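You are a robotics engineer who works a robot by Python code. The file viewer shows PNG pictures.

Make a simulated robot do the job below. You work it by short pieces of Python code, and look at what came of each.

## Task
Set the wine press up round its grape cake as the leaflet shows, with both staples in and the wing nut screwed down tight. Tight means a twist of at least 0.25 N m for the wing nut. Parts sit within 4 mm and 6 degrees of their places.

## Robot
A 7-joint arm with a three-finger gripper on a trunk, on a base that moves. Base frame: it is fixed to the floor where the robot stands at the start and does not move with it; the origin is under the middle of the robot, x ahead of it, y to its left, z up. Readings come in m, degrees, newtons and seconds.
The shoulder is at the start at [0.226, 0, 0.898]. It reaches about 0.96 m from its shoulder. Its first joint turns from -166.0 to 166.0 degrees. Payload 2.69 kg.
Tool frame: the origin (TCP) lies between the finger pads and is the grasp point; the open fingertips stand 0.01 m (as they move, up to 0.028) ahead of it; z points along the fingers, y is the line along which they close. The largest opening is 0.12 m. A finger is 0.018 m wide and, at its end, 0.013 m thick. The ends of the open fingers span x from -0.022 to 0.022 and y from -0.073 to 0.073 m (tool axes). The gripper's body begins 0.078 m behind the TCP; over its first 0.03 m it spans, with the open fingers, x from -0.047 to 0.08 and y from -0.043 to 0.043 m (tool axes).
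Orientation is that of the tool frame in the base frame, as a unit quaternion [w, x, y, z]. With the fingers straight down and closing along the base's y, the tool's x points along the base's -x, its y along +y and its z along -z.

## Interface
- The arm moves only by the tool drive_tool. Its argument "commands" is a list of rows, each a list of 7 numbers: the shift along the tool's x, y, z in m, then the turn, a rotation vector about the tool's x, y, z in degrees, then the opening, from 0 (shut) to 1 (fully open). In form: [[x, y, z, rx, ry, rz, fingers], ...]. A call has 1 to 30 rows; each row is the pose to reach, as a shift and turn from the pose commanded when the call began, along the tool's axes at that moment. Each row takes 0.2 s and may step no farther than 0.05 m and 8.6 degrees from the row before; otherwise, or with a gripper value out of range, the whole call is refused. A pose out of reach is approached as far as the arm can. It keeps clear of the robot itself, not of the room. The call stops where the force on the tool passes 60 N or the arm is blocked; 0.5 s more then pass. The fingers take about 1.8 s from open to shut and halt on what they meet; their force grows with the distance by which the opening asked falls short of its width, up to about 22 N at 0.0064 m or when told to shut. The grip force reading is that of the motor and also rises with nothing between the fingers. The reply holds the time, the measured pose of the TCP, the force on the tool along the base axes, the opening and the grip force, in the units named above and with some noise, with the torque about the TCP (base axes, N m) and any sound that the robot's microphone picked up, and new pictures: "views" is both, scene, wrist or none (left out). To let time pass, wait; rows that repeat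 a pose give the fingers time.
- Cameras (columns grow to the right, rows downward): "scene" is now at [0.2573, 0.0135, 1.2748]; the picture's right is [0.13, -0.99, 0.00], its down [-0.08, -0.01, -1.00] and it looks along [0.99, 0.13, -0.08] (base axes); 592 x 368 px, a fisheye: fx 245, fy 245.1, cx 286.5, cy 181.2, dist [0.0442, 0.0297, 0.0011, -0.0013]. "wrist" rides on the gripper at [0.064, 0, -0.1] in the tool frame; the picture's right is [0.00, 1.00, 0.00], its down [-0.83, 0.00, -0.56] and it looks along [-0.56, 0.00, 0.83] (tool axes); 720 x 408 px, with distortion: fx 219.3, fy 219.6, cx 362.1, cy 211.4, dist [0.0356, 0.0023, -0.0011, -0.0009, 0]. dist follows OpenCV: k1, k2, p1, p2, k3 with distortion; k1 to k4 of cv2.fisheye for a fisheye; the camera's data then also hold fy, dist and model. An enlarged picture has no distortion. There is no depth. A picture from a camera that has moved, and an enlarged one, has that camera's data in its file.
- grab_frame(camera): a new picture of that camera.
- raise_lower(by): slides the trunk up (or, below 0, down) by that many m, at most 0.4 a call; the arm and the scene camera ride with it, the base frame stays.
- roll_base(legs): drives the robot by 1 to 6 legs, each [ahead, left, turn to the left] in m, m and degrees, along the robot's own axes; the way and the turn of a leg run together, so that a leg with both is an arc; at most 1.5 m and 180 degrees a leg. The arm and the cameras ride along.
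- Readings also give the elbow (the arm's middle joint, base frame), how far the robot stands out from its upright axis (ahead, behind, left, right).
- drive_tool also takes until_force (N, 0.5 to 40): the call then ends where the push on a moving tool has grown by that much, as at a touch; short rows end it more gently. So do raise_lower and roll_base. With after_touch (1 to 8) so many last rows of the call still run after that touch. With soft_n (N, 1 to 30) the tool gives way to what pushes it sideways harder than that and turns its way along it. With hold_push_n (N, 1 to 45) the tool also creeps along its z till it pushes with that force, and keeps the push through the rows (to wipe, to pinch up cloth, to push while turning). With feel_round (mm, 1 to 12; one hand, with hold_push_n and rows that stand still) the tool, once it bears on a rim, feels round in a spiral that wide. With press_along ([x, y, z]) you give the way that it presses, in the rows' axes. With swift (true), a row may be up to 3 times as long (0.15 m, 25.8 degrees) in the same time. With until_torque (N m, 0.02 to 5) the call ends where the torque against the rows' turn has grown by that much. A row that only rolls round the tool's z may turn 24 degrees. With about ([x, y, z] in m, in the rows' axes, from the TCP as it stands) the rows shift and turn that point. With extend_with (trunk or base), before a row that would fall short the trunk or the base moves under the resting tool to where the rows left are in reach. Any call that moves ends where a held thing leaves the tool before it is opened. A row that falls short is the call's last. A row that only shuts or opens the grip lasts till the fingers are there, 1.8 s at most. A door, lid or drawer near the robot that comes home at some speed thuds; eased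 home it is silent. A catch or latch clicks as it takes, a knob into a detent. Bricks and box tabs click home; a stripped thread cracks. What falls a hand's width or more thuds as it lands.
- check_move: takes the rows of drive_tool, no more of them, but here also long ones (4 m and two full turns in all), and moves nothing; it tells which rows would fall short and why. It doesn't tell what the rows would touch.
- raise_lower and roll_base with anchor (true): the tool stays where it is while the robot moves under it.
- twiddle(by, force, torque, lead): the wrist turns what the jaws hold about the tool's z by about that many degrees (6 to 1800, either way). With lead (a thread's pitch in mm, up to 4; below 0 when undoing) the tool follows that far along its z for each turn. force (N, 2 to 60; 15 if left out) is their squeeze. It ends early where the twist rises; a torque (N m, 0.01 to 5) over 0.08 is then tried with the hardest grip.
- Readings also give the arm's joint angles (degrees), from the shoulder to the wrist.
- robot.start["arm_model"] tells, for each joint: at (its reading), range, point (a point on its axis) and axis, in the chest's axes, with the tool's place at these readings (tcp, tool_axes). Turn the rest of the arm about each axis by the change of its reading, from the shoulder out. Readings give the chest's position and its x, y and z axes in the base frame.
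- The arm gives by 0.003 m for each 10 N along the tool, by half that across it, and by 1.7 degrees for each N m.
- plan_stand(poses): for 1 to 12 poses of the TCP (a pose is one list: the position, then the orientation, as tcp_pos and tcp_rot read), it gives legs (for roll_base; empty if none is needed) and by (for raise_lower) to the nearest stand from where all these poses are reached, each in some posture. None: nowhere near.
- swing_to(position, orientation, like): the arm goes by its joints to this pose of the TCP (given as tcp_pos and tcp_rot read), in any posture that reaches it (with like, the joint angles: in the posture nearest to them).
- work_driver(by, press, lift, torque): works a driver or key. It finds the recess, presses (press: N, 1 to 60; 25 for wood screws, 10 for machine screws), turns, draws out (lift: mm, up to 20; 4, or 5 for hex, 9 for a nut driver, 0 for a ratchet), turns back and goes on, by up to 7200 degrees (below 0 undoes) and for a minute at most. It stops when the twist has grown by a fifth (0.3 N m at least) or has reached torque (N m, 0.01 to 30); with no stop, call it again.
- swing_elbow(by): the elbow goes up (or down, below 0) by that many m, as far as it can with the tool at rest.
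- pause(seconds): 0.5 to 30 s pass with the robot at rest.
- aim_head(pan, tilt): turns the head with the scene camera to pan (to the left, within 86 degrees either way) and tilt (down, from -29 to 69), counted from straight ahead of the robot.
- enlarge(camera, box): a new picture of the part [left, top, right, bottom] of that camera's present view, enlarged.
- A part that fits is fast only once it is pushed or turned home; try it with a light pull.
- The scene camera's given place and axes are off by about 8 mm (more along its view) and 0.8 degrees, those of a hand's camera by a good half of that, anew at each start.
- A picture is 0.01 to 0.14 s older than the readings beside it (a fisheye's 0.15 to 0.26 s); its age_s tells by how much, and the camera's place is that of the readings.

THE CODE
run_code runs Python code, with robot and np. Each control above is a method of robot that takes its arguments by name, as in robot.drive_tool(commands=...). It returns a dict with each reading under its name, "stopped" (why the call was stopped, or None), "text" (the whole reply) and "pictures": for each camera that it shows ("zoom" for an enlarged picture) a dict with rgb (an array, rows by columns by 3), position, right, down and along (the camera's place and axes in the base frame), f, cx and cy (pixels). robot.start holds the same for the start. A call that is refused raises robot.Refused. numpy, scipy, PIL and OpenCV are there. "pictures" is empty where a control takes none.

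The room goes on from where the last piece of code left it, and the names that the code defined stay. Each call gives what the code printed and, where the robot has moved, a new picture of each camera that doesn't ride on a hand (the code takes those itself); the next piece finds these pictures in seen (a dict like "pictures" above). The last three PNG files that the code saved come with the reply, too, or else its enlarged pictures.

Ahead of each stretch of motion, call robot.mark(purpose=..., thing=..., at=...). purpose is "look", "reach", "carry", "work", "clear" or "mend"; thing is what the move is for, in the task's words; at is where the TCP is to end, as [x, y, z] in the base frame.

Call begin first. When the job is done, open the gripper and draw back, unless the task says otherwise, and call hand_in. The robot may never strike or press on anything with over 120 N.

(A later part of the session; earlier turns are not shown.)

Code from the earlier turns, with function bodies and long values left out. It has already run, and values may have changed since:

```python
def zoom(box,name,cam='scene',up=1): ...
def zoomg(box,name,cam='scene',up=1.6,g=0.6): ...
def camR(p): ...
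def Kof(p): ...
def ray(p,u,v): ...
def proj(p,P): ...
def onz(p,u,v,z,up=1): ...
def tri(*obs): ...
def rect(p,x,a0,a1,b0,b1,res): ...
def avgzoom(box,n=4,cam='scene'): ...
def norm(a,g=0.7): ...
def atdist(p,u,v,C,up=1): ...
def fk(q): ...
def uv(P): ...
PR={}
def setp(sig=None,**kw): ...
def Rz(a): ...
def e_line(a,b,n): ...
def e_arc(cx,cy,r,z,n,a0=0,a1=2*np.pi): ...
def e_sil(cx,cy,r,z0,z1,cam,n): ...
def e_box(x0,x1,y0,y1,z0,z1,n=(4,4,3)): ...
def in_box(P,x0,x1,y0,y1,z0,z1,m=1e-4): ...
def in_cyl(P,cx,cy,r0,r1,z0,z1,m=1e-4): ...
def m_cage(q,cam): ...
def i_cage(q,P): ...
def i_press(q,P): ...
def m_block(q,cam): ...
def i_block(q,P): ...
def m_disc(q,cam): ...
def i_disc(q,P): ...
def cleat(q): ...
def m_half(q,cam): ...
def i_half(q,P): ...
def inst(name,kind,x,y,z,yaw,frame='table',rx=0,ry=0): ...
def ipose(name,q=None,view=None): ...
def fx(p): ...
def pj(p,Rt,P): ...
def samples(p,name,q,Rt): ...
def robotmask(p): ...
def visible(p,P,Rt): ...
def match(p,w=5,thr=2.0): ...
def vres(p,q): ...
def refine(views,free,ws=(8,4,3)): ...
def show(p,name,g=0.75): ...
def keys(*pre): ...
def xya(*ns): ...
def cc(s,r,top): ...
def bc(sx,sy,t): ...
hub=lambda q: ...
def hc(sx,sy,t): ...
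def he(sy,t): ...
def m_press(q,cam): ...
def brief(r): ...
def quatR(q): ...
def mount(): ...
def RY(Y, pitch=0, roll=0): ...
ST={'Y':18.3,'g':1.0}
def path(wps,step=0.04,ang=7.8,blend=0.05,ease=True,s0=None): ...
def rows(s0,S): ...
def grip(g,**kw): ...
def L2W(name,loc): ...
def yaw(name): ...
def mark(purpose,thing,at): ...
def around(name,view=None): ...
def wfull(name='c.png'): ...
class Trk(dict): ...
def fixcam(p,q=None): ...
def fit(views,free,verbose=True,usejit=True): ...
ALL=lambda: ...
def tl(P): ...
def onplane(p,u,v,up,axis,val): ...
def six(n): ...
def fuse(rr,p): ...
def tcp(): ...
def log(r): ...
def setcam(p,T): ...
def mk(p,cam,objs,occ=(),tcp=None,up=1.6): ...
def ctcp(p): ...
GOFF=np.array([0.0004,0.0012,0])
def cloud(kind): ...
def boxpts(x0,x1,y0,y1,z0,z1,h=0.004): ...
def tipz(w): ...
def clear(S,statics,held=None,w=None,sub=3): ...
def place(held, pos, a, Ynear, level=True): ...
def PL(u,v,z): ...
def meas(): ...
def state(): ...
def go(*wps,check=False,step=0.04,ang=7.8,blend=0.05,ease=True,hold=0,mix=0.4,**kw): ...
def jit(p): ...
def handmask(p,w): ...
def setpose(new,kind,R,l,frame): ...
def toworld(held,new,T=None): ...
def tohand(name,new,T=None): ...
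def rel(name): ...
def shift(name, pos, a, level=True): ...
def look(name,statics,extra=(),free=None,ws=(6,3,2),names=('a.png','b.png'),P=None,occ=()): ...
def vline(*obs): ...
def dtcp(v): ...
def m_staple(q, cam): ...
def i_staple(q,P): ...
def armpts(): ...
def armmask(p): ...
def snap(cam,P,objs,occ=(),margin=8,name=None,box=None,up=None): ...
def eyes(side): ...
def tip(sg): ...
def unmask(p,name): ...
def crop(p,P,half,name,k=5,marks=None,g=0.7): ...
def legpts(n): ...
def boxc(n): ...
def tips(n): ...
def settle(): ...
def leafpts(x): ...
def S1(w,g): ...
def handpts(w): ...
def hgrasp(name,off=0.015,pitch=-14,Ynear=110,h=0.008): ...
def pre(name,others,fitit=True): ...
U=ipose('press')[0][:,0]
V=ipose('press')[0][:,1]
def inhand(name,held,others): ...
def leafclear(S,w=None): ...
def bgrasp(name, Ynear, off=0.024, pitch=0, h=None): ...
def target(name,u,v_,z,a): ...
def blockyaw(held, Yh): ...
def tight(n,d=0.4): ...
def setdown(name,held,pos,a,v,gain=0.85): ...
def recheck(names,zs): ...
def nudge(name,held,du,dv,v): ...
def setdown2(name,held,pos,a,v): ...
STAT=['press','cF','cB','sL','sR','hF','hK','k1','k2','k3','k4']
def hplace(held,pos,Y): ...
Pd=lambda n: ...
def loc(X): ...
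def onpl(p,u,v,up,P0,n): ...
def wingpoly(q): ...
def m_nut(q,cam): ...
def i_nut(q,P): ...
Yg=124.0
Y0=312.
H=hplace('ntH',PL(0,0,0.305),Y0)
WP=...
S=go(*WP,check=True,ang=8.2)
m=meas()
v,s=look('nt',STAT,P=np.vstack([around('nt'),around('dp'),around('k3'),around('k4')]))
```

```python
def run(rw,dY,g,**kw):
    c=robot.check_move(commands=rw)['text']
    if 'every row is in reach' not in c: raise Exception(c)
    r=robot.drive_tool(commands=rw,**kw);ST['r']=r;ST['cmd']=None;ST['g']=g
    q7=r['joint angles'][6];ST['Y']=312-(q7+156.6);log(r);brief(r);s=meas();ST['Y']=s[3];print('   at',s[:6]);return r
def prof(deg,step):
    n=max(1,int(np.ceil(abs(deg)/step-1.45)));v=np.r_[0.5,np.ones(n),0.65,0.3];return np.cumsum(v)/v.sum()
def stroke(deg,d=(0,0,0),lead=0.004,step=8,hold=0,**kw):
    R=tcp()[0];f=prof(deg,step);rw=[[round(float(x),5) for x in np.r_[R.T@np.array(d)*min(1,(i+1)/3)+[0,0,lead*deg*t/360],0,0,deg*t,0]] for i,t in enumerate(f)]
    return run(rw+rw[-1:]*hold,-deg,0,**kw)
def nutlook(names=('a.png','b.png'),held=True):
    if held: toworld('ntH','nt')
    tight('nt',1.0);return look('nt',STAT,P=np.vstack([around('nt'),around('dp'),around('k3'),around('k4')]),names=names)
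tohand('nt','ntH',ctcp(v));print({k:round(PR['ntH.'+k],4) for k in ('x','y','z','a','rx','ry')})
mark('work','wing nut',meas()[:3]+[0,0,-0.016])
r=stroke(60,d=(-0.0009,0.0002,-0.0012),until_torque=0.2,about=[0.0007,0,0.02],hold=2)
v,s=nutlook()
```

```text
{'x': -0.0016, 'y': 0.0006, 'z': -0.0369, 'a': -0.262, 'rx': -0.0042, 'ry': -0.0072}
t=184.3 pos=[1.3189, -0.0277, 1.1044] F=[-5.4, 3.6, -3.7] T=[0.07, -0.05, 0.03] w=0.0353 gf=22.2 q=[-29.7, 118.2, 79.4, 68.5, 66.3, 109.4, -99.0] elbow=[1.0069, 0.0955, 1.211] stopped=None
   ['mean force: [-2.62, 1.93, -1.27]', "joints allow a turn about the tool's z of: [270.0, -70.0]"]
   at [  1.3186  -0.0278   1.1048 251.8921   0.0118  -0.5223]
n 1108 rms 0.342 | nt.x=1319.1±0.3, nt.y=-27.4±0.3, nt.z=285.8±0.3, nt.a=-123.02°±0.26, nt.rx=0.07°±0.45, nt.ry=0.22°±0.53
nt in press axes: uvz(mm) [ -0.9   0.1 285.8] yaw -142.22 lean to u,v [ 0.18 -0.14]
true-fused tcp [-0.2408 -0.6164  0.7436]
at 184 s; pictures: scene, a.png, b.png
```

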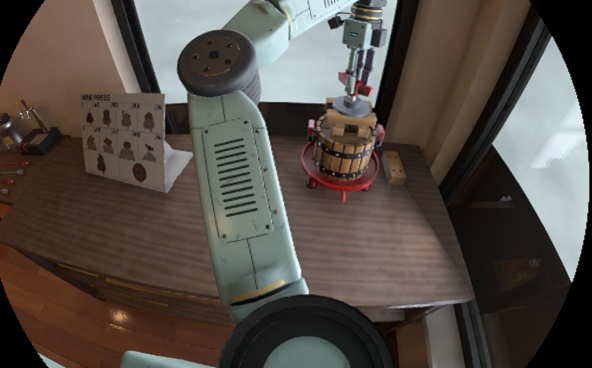

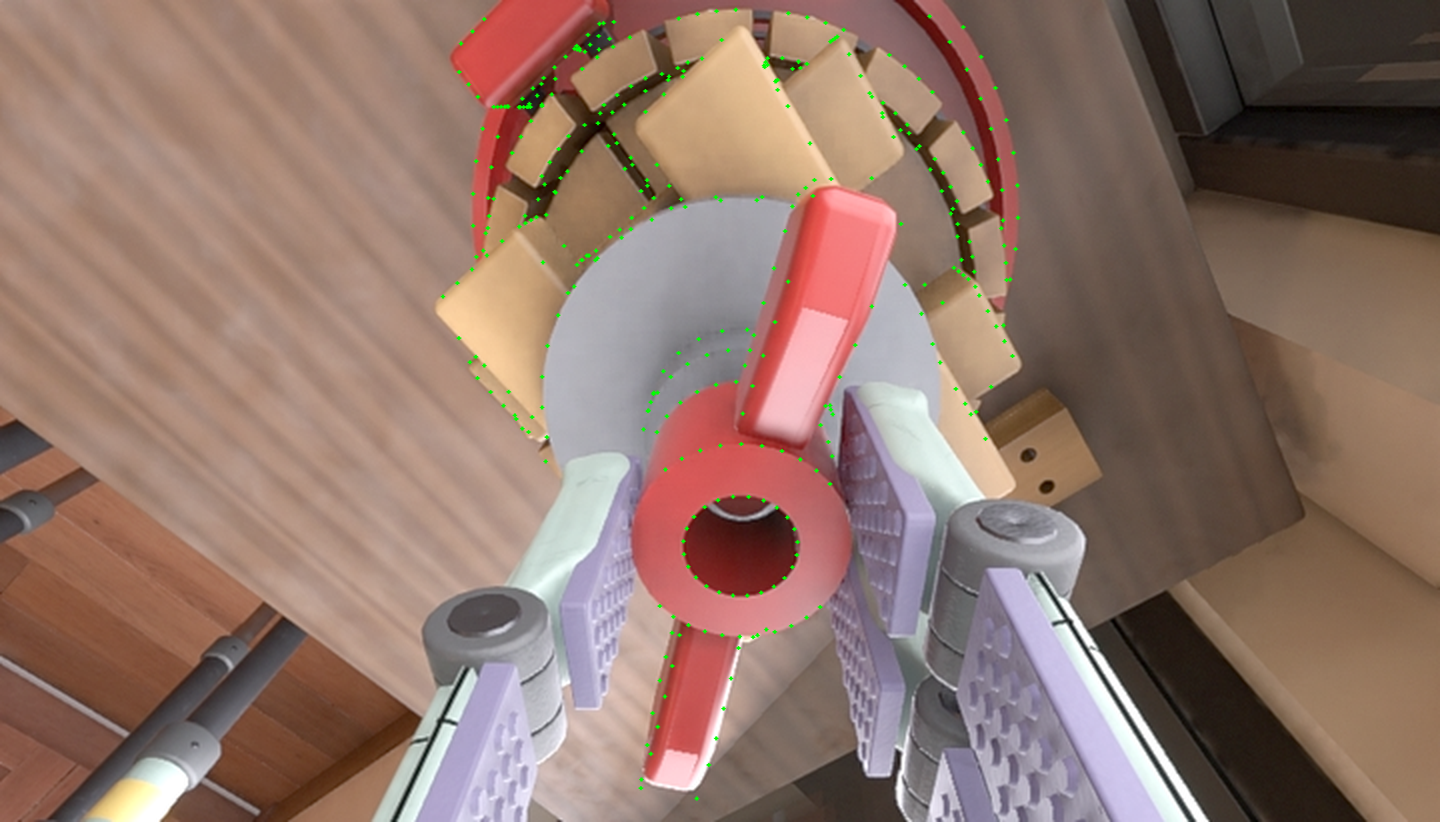

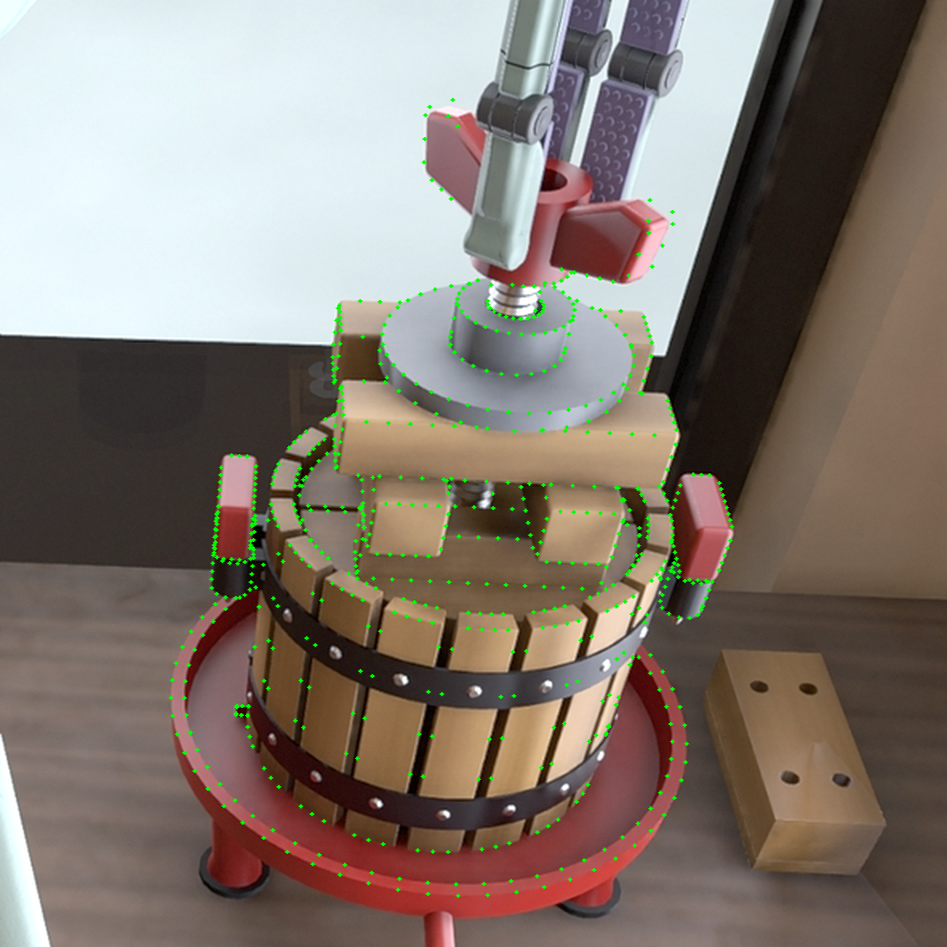

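```python
r=stroke(260,lead=0,step=16,until_torque=0.2,hold_push_n=3,soft_n=3)
v,s=nutlook()
```

```text
t=188.3 pos=[1.3205, -0.0271, 1.1022] F=[0.0, -3.4, -0.8] T=[-0.01, -0.05, 0.02] w=0.0347 gf=22.1 q=[-27.7, 110.4, 68.8, 68.9, 76.7, 116.3, 158.3] elbow=[1.03, 0.1007, 1.1716] stopped=None
   ["joints allow a turn about the tool's z of: [10.0, -330.0]"]
   at [ 1.32   -0.0277  1.1024 -8.1344  0.1591 -0.1011]
n 1145 rms 0.342 | nt.x=1318.8±0.3, nt.y=-27.5±0.3, nt.z=282.7±0.2, nt.a=-23.59°±0.25, nt.rx=-0.38°±0.50, nt.ry=0.02°±0.39
nt in press axes: uvz(mm) [ -1.1   0.1 282.7] yaw -42.79 lean to u,v [0.15 0.35]
true-fused tcp [-0.5028 -0.5833 -0.4162]
at 188 s; pictures: scene, a.png, b.png
```

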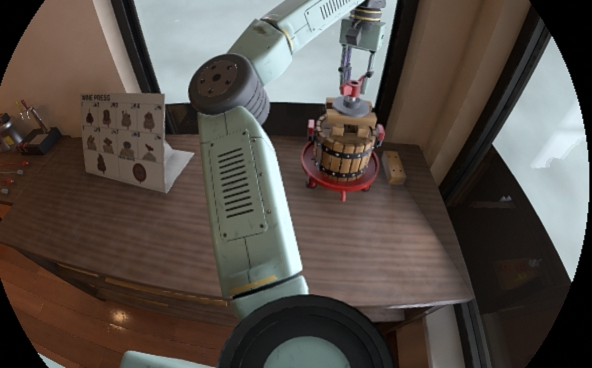

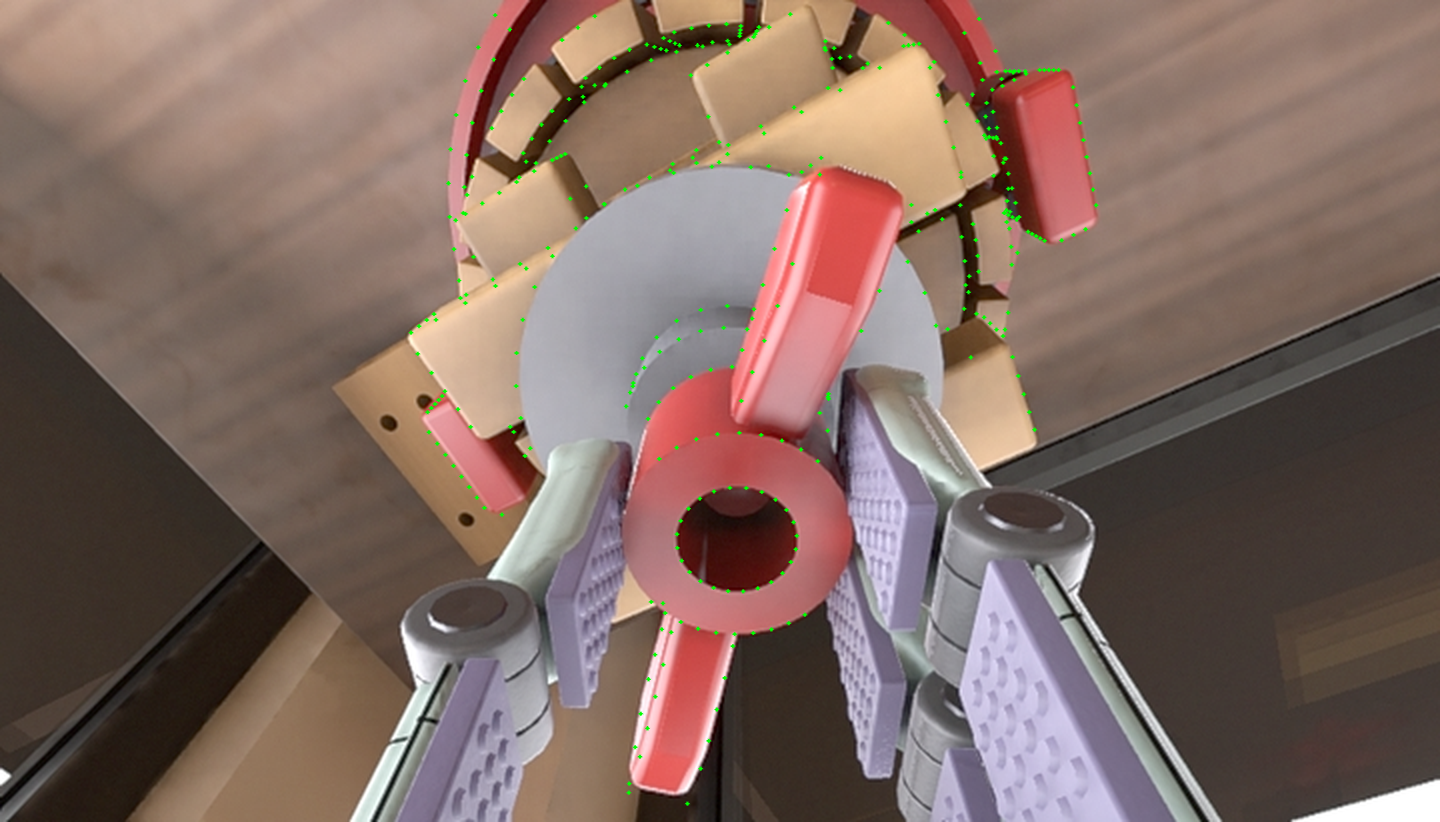

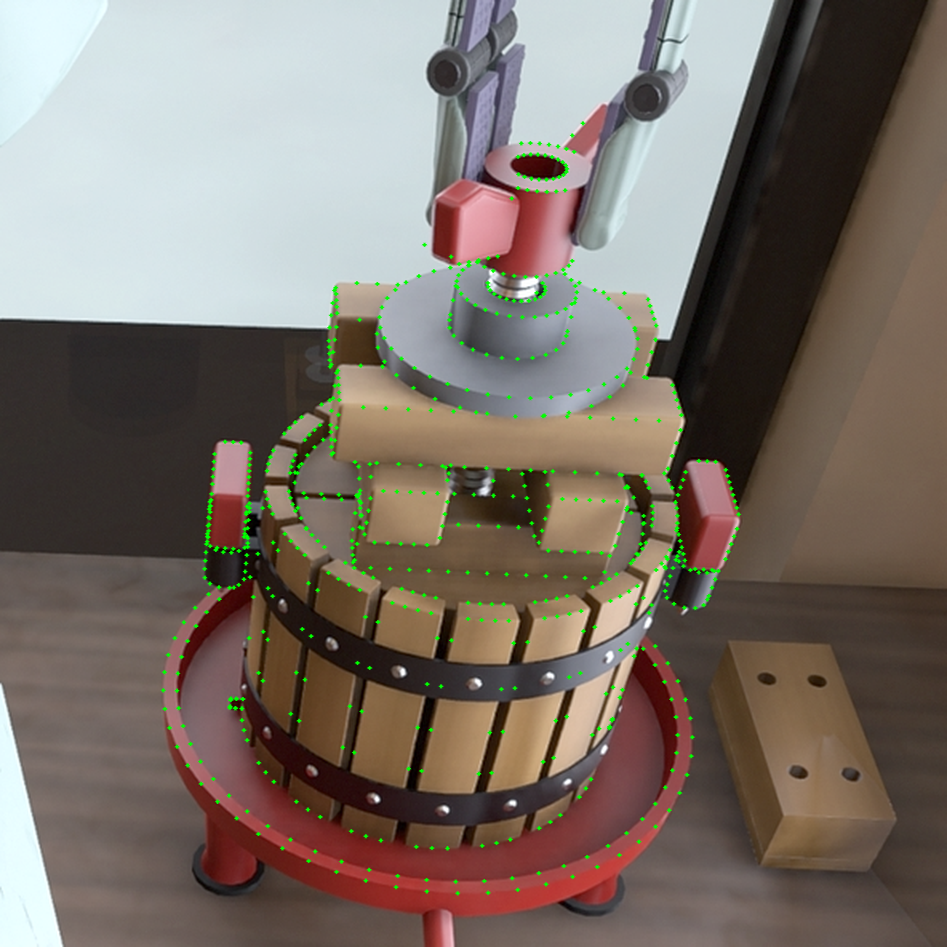

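```python
def back(Yn,d=(0,0,0)):
    s=meas();R=tcp()[0];deg=-(Yn-s[3]);sh=R.T@np.array(d)
    rw=[[0,0,0,0,0,0,1.0]]+[[round(float(x),5) for x in np.r_[sh,0,0,deg*t,1.0]] for t in prof(deg,23.5)]
    return run(rw,-deg,1.0)
def off(v):
    Rc,tc=ctcp(v);Rn,tn=ipose('nt');e=tn-(tc+Rc@(GOFF+[0,0,0.0272]));dl=(meas()[3]-yaw('nt')+90)%180-90
    print('nut minus tip centre: base',np.round(e*1e3,1),'tool',np.round(Rc.T@e*1e3,1),'delta',round(dl,1));return e
off(v)
S=np.array([np.r_[meas()[:3]+dtcp(v),Y_,0,0,1.0] for Y_ in np.arange(-8,180,12)]);clear(S,['nt'],sub=3)
print(np.diff(np.r_[0,prof(328,23.5)*328]))
back(319)
v,s=nutlook(held=False);e=off(v)
```

```text
nut minus tip centre: base [ -0.4  -0.4 -10.2] tool [ 0.3 -0.4 10.2] delta 15.5
nt hand [41, 31, 19, 11, 7, 6, 6, 6, 8, 13, 24, 35, 40, 40, 40, 40]
[11.3495 22.699  22.699  22.699  22.699  22.699  22.699  22.699  22.699  22.699  22.699  22.699  22.699  22.699  14.7543  6.8097]
t=193.4 pos=[1.3192, -0.0276, 1.1012] F=[-0.3, 0.0, 0.0] T=[0.0, -0.01, 0.0] w=0.12 gf=0.0 q=[-31.0, 123.7, 87.5, 69.3, 58.7, 103.6, -163.7] elbow=[0.9936, 0.0898, 1.2375] stopped=None
   ["joints allow a turn about the tool's z of: [340.0, 0.0]"]
   at [  1.319   -0.027    1.1011 319.2435   0.2421   0.0019]
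n 1238 rms 0.334 | nt.x=1319.1±0.3, nt.y=-27.4±0.2, nt.z=282.6±0.2, nt.a=-23.50°±0.24, nt.rx=-0.05°±0.39, nt.ry=0.08°±0.34
nt in press axes: uvz(mm) [ -0.8   0.2 282.6] yaw -42.7 lean to u,v [0.09 0.02]
true-fused tcp [-0.5368 -1.1635  0.7396]
nut minus tip centre: base [  0.2  -0.5 -10.3] tool [-0.5 -0.2 10.3] delta -17.3
at 193 s; pictures: scene, a.png, b.png
```

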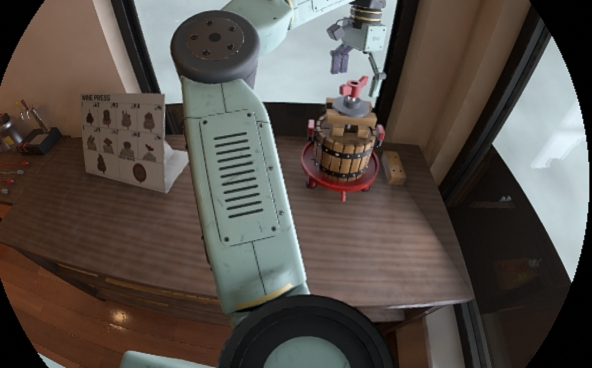

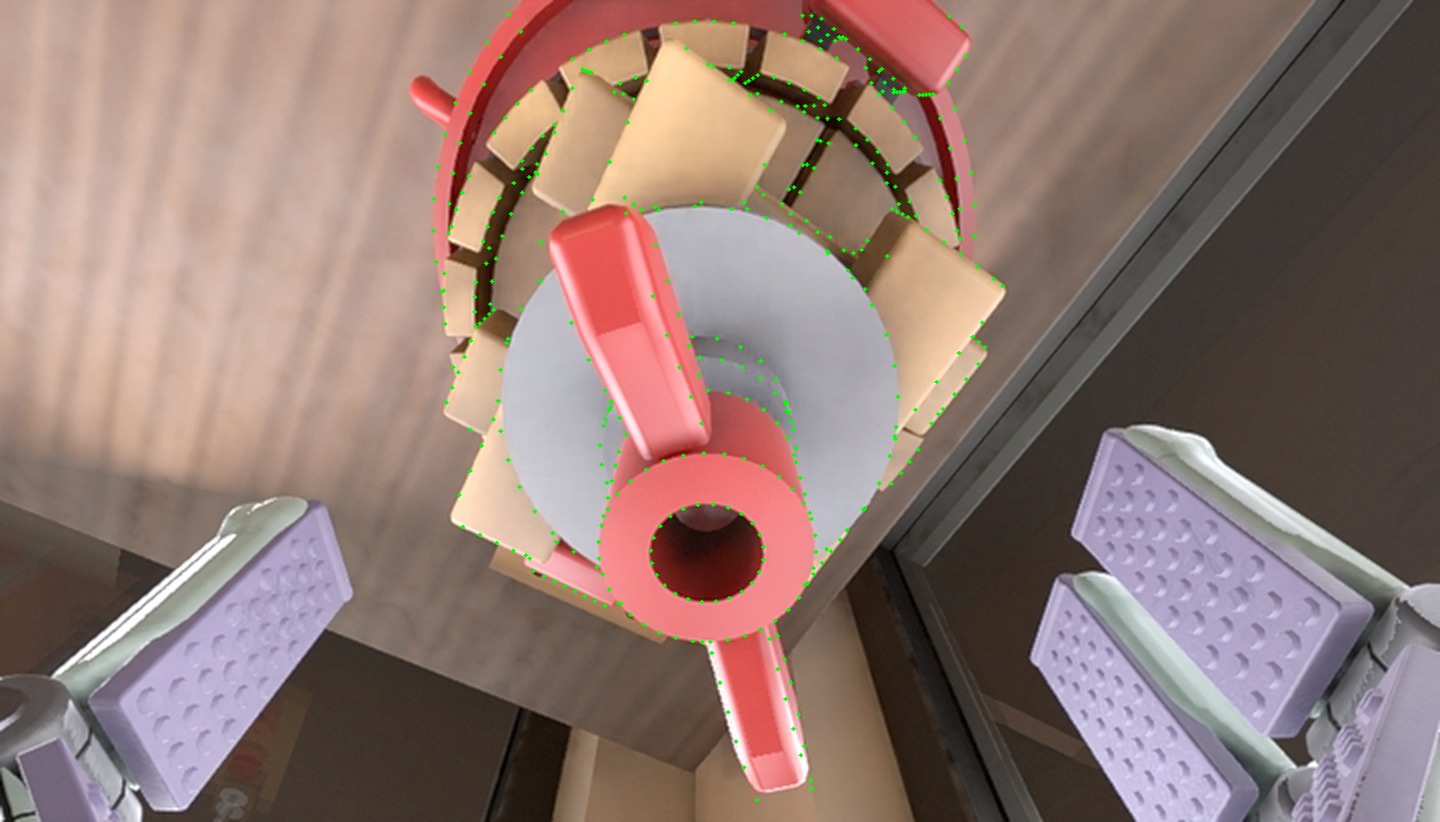

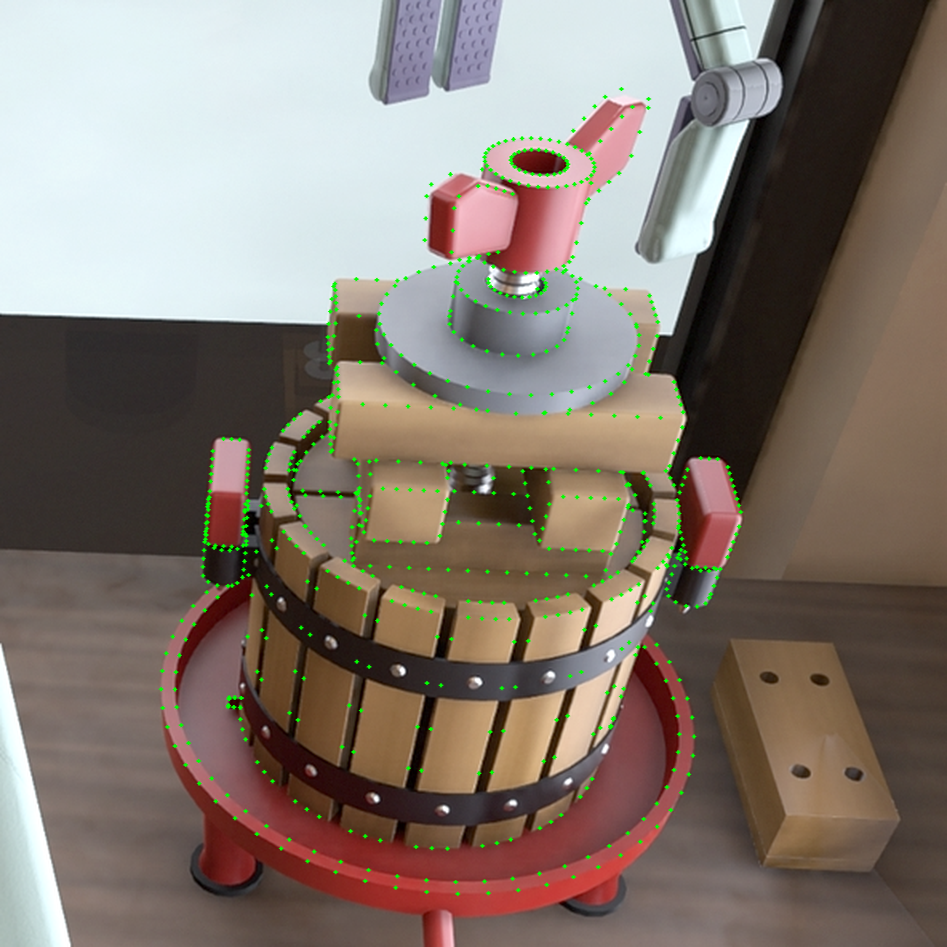

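```python
def shut():
    r=robot.drive_tool(commands=[[0,0,0,0,0,0,0]]);ST['g']=0;ST['r']=r;log(r);brief(r);tohand('nt','ntH');return r
shut()
r=stroke(331,lead=0,step=21,until_torque=0.2,hold_push_n=3,soft_n=3)
v,s=nutlook(names=None);e=off(v)
if r['stopped'] is None and np.hypot(*e[:2])<0.002:
    a=(yaw('nt')+90)%180-90;back(a+180+17)
    v,s=nutlook(held=False);e=off(v)
```

```text
t=195.0 pos=[1.3194, -0.0281, 1.1008] F=[-0.5, 0.4, -0.2] T=[-0.02, 0.01, 0.01] w=0.0349 gf=21.5 q=[-30.9, 123.7, 87.5, 69.3, 58.7, 103.6, -163.7] elbow=[0.9936, 0.0898, 1.2375] stopped=None
   ['mean force: [-0.19, -0.34, -0.17]', "joints allow a turn about the tool's z of: [340.0, 0.0]"]
t=199.0 pos=[1.3199, -0.0281, 1.0977] F=[0.6, -0.7, 2.1] T=[0.01, 0.0, 0.03] w=0.0349 gf=22.0 q=[-28.0, 109.0, 67.6, 70.2, 78.0, 116.4, 161.1] elbow=[1.0286, 0.1051, 1.1661] stopped=None
   ["joints allow a turn about the tool's z of: [10.0, -340.0]"]
   at [  1.3194  -0.0276   1.0977 -11.6577  -0.289   -0.2318]
n 1156 rms 0.341 | nt.x=1319.0±0.4, nt.y=-27.2±0.3, nt.z=279.0±0.2, nt.a=6.13°±0.19, nt.rx=-0.04°±0.49, nt.ry=-0.19°±0.44
nt in press axes: uvz(mm) [ -0.8   0.4 279. ] yaw -13.07 lean to u,v [-0.17  0.1 ]
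true-fused tcp [-0.2938 -0.6215 -0.2905]
nut minus tip centre: base [-0.1 -0.1 -9.3] tool [ 0.1 -0.1  9.3] delta -17.8
t=203.0 pos=[1.32, -0.0279, 1.0965] F=[-0.6, -0.4, 0.3] T=[0.0, -0.02, -0.02] w=0.1195 gf=0.0 q=[-31.0, 120.7, 83.7, 69.7, 62.4, 105.4, -49.2] elbow=[0.997, 0.0944, 1.2198] stopped=None
   ["joints allow a turn about the tool's z of: [220.0, -120.0]"]
   at [  1.3199  -0.0266   1.0971 203.2941  -0.0298   0.0079]
n 1133 rms 0.344 | nt.x=1319.5±0.3, nt.y=-27.3±0.2, nt.z=278.7±0.1, nt.a=6.26°±0.21, nt.rx=0.06°±0.36, nt.ry=-0.00°±0.40
nt in press axes: uvz(mm) [ -0.4   0.1 278.7] yaw -12.94 lean to u,v [-0.02 -0.06]
true-fused tcp [-0.6027 -0.6944  0.3407]
nut minus tip centre: base [-0.6  0.9 -9.7] tool [-0.2 -1.1  9.7] delta 17.0
at 203 s; pictures: scene, a.png, b.png
```

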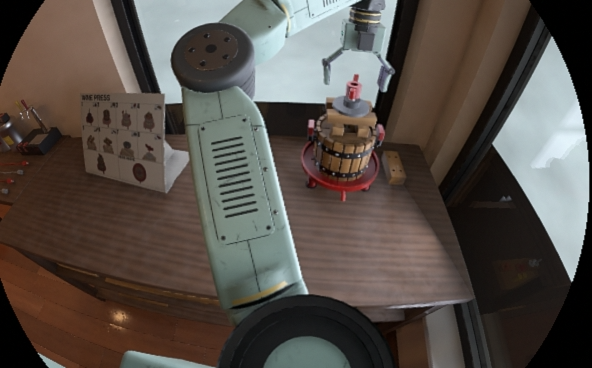

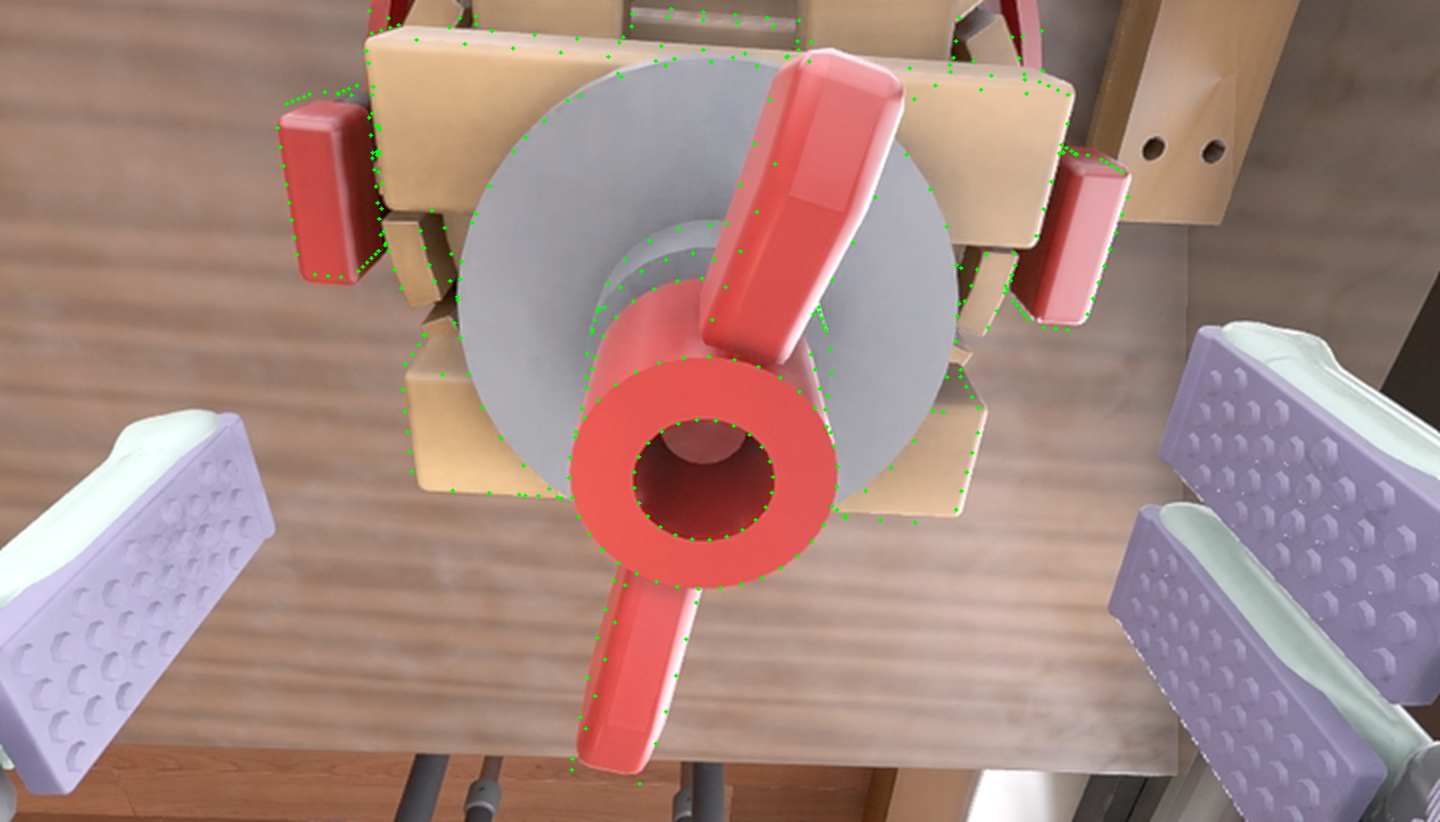

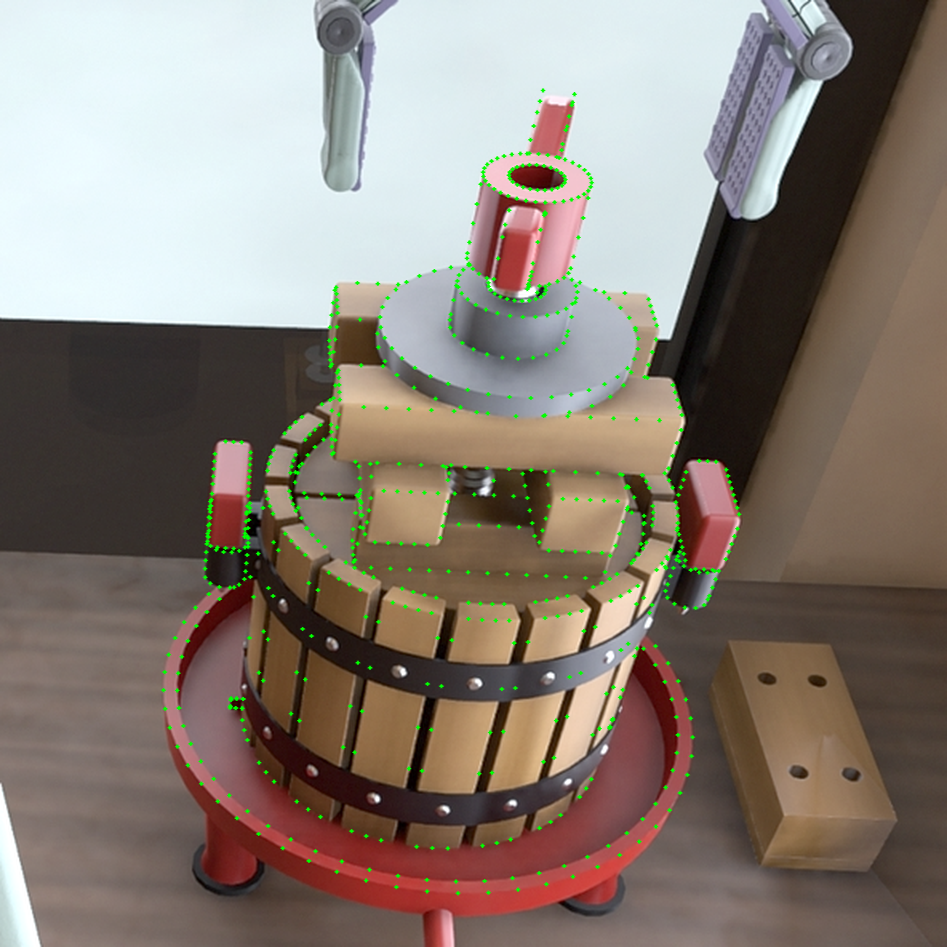

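```python
def shut():
    r=robot.drive_tool(commands=[[0,0,0,0,0,0,0]],soft_n=3);ST['g']=0;ST['r']=r;log(r);brief(r);tohand('nt','ntH');return r
def nextY():
    a=yaw('nt');c=[Y_ for Y_ in np.arange(319,100,-0.5) if abs((Y_-a+90)%180-90)<=17.5];return c[0]
for k in range(2):
    r=shut()
    if not 0.033<r['grip_width']<0.037: print('odd grip');break
    r=stroke(meas()[3]+(9 if k==0 else 12),lead=0,step=21,until_torque=0.2,hold_push_n=3,soft_n=3)
    v,s=nutlook(names=None);e=off(v)
    if r['stopped'] is not None or np.hypot(*e[:2])>0.002: break
    back(nextY());v,s=nutlook(held=False);e=off(v)
    if np.hypot(*e[:2])>0.002: break
```

```text
t=204.6 pos=[1.3205, -0.0255, 1.0974] F=[-0.7, -0.4, 0.0] T=[0.01, -0.04, 0.03] w=0.0347 gf=21.9 q=[-31.0, 120.7, 83.7, 69.7, 62.4, 105.5, -48.7] elbow=[0.997, 0.0944, 1.2198] stopped=None
   ["joints allow a turn about the tool's z of: [220.0, -120.0]"]
t=207.4 pos=[1.3195, -0.028, 1.0951] F=[-2.9, -2.9, 2.2] T=[0.0, 0.05, 0.04] w=0.0347 gf=21.9 q=[-27.9, 108.9, 67.9, 70.2, 78.0, 116.5, 158.5] elbow=[1.0265, 0.1049, 1.163] stopped=None
   ["joints allow a turn about the tool's z of: [10.0, -330.0]"]
   at [ 1.3196 -0.0275  1.0951 -9.0569  0.1004 -0.0972]
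n 1117 rms 0.35 | nt.x=1318.7±0.4, nt.y=-27.4±0.3, nt.z=276.8±0.2, nt.a=154.28°±0.25, nt.rx=-0.21°±0.55, nt.ry=0.21°±0.42
nt in press axes: uvz(mm) [ -1.2   0.3 276.8] yaw 135.09 lean to u,v [0.26 0.13]
true-fused tcp [-0.6438 -0.6995 -0.4701]
nut minus tip centre: base [-0.  -0.3 -8.8] tool [-0.  -0.3  8.8] delta 16.7
t=212.9 pos=[1.3193, -0.0272, 1.0944] F=[-0.3, -1.0, 0.3] T=[-0.04, 0.03, 0.01] w=0.1198 gf=0.0 q=[-31.8, 123.7, 88.1, 70.8, 58.2, 101.9, -164.1] elbow=[0.9889, 0.0919, 1.2328] stopped=None
   ["joints allow a turn about the tool's z of: [340.0, 0.0]"]
   at [  1.3197  -0.0269   1.0938 319.416   -0.1616   0.0295]
n 1227 rms 0.338 | nt.x=1319.0±0.3, nt.y=-27.3±0.2, nt.z=276.7±0.2, nt.a=154.41°±0.26, nt.rx=0.05°±0.39, nt.ry=0.16°±0.34
nt in press axes: uvz(mm) [ -0.9   0.3 276.7] yaw 135.21 lean to u,v [ 0.13 -0.1 ]
true-fused tcp [-1.0535 -1.0047 -0.4373]
nut minus tip centre: base [-0.2 -0.5 -7.6] tool [-0.2 -0.5  7.6] delta -15.0
t=214.5 pos=[1.3191, -0.0276, 1.0941] F=[-2.3, -1.3, -0.3] T=[-0.06, 0.0, -0.01] w=0.0348 gf=22.3 q=[-31.7, 123.7, 88.1, 70.7, 58.2, 102.0, -164.1] elbow=[0.9889, 0.0919, 1.2328] stopped=None
   ["joints allow a turn about the tool's z of: [340.0, 0.0]"]
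t=218.5 pos=[1.3197, -0.0275, 1.0895] F=[-0.7, -3.6, 1.5] T=[0.02, 0.02, 0.06] w=0.0348 gf=21.6 q=[-28.0, 108.0, 67.6, 70.9, 78.6, 116.4, 161.5] elbow=[1.0261, 0.106, 1.1583] stopped=None
   ["joints allow a turn about the tool's z of: [10.0, -340.0]"]
   at [  1.3199  -0.0276   1.0895 -12.3353   0.0834  -0.1175]
n 1116 rms 0.343 | nt.x=1318.9±0.4, nt.y=-27.3±0.3, nt.z=273.0±0.3, nt.a=-176.23°±0.22, nt.rx=-0.23°±0.51, nt.ry=0.22°±0.42
nt in press axes: uvz(mm) [ -1.    0.3 273. ] yaw 164.57 lean to u,v [0.28 0.14]
true-fused tcp [-0.4651 -0.5849 -0.0495]
nut minus tip centre: base [-0.4 -0.3 -7.4] tool [ 0.3 -0.3  7.4] delta -16.1
t=222.6 pos=[1.3197, -0.0273, 1.0894] F=[-0.2, 0.4, -1.1] T=[-0.02, 0.0, 0.03] w=0.1201 gf=0.1 q=[-31.7, 120.3, 84.0, 71.2, 62.2, 104.1, -47.5] elbow=[0.994, 0.0981, 1.2207] stopped=None
   ["joints allow a turn about the tool's z of: [220.0, -120.0]"]
   at [  1.3207  -0.0271   1.0884 201.1283   0.0137   0.2965]
n 1113 rms 0.323 | nt.x=1319.6±0.3, nt.y=-27.2±0.2, nt.z=272.6±0.1, nt.a=-177.26°±0.19, nt.rx=0.17°±0.36, nt.ry=0.26°±0.35
nt in press axes: uvz(mm) [ -0.3   0.2 272.6] yaw 163.54 lean to u,v [ 0.19 -0.25]
true-fused tcp [-0.9477 -0.0283  0.2257]
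nut minus tip centre: base [-1.   1.1 -7. ] tool [-0.6 -1.4  7. ] delta 18.4
at 223 s; pictures: scene, a.png, b.png
```

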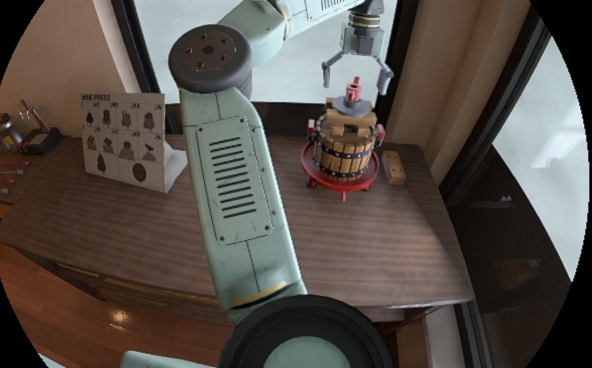

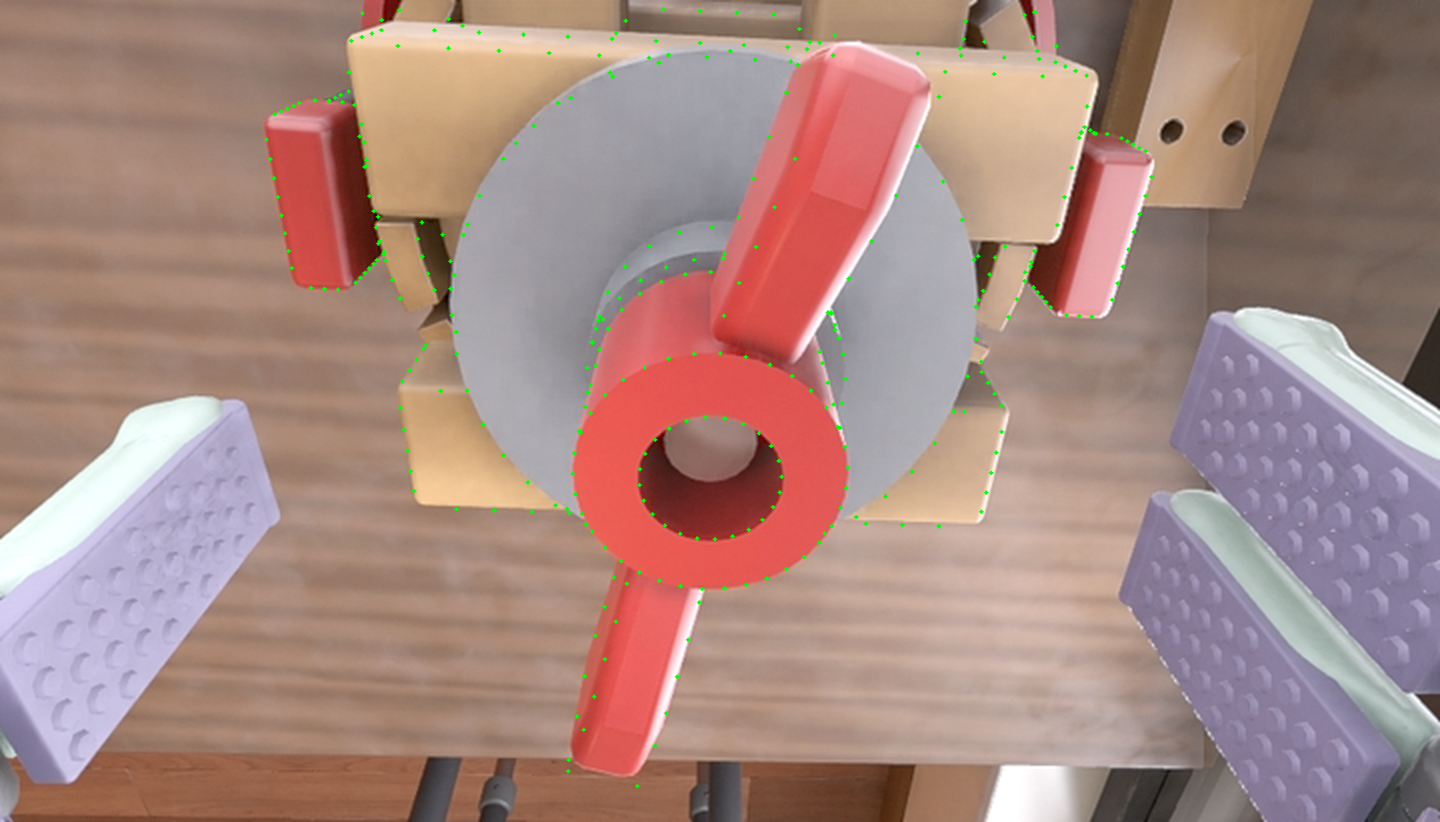

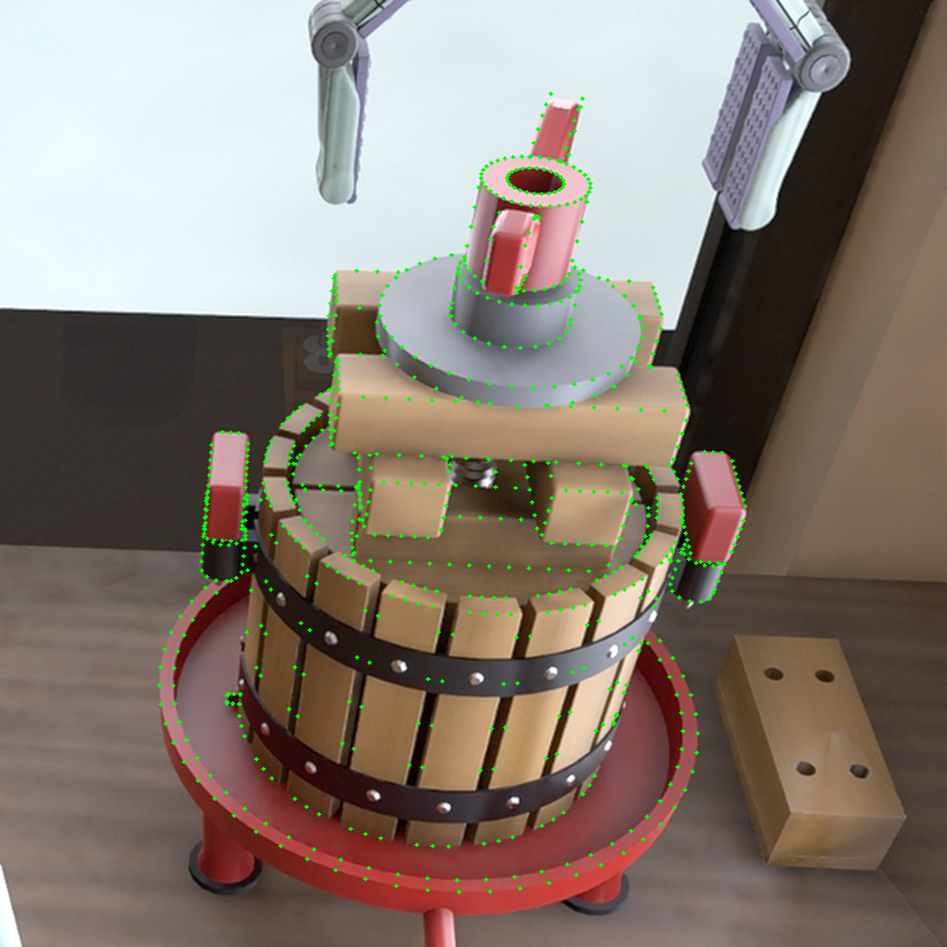

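```python
def shut(d=(0,0,0)):
    sh=[round(float(x),5) for x in tcp()[0].T@np.array(d)]
    rw=([sh+[0,0,0,0.9]] if np.any(d) else [])+[sh+[0,0,0,0]]
    r=robot.drive_tool(commands=rw,soft_n=3);ST['g']=0;ST['r']=r;log(r);brief(r);tohand('nt','ntH');return r
def stroke2(steps,**kw):
    a=np.cumsum(steps);return run([[0,0,0,0,0,round(float(x),3),0] for x in a],-a[-1],0,**kw)
r=shut((-0.0005,0.0008,0.002))
if 0.033<r['grip_width']<0.037:
    st=np.array([10,20,20,20,20,20,18,15,12,10,8,8,7,7,6,6,3.]);st*=(meas()[3]+9)/st.sum()
    r=stroke2(st,until_torque=0.15,hold_push_n=2.5,soft_n=3)
    v,s=nutlook();e=off(v)
```

```text
t=224.2 pos=[1.3199, -0.0265, 1.0906] F=[1.0, 0.2, -0.2] T=[-0.01, -0.05, 0.0] w=0.035 gf=22.0 q=[-31.7, 120.4, 83.9, 71.0, 62.2, 104.3, -47.4] elbow=[0.9935, 0.0981, 1.2205] stopped=None
   ["joints allow a turn about the tool's z of: [220.0, -120.0]"]
t=228.0 pos=[1.3196, -0.0274, 1.086] F=[-1.5, -2.9, 1.8] T=[0.01, 0.0, 0.07] w=0.035 gf=21.8 q=[-28.1, 107.8, 67.4, 71.2, 78.8, 116.4, 158.1] elbow=[1.0247, 0.1074, 1.1536] stopped=None
   ["joints allow a turn about the tool's z of: [10.0, -330.0]"]
   at [ 1.3199 -0.0281  1.087  -9.1054  0.0695 -0.1843]
n 1090 rms 0.345 | nt.x=1318.9±0.3, nt.y=-27.6±0.3, nt.z=270.8±0.2, nt.a=-26.58°±0.25, nt.rx=-0.60°±0.53, nt.ry=0.02°±0.42
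nt in press axes: uvz(mm) [ -1.1   0.  270.8] yaw -45.78 lean to u,v [0.22 0.56]
true-fused tcp [-0.7855 -0.2145  0.5538]
nut minus tip centre: base [-0.1 -0.5 -7.7] tool [-0.  -0.5  7.7] delta 17.5
at 228 s; pictures: scene, a.png, b.png
```

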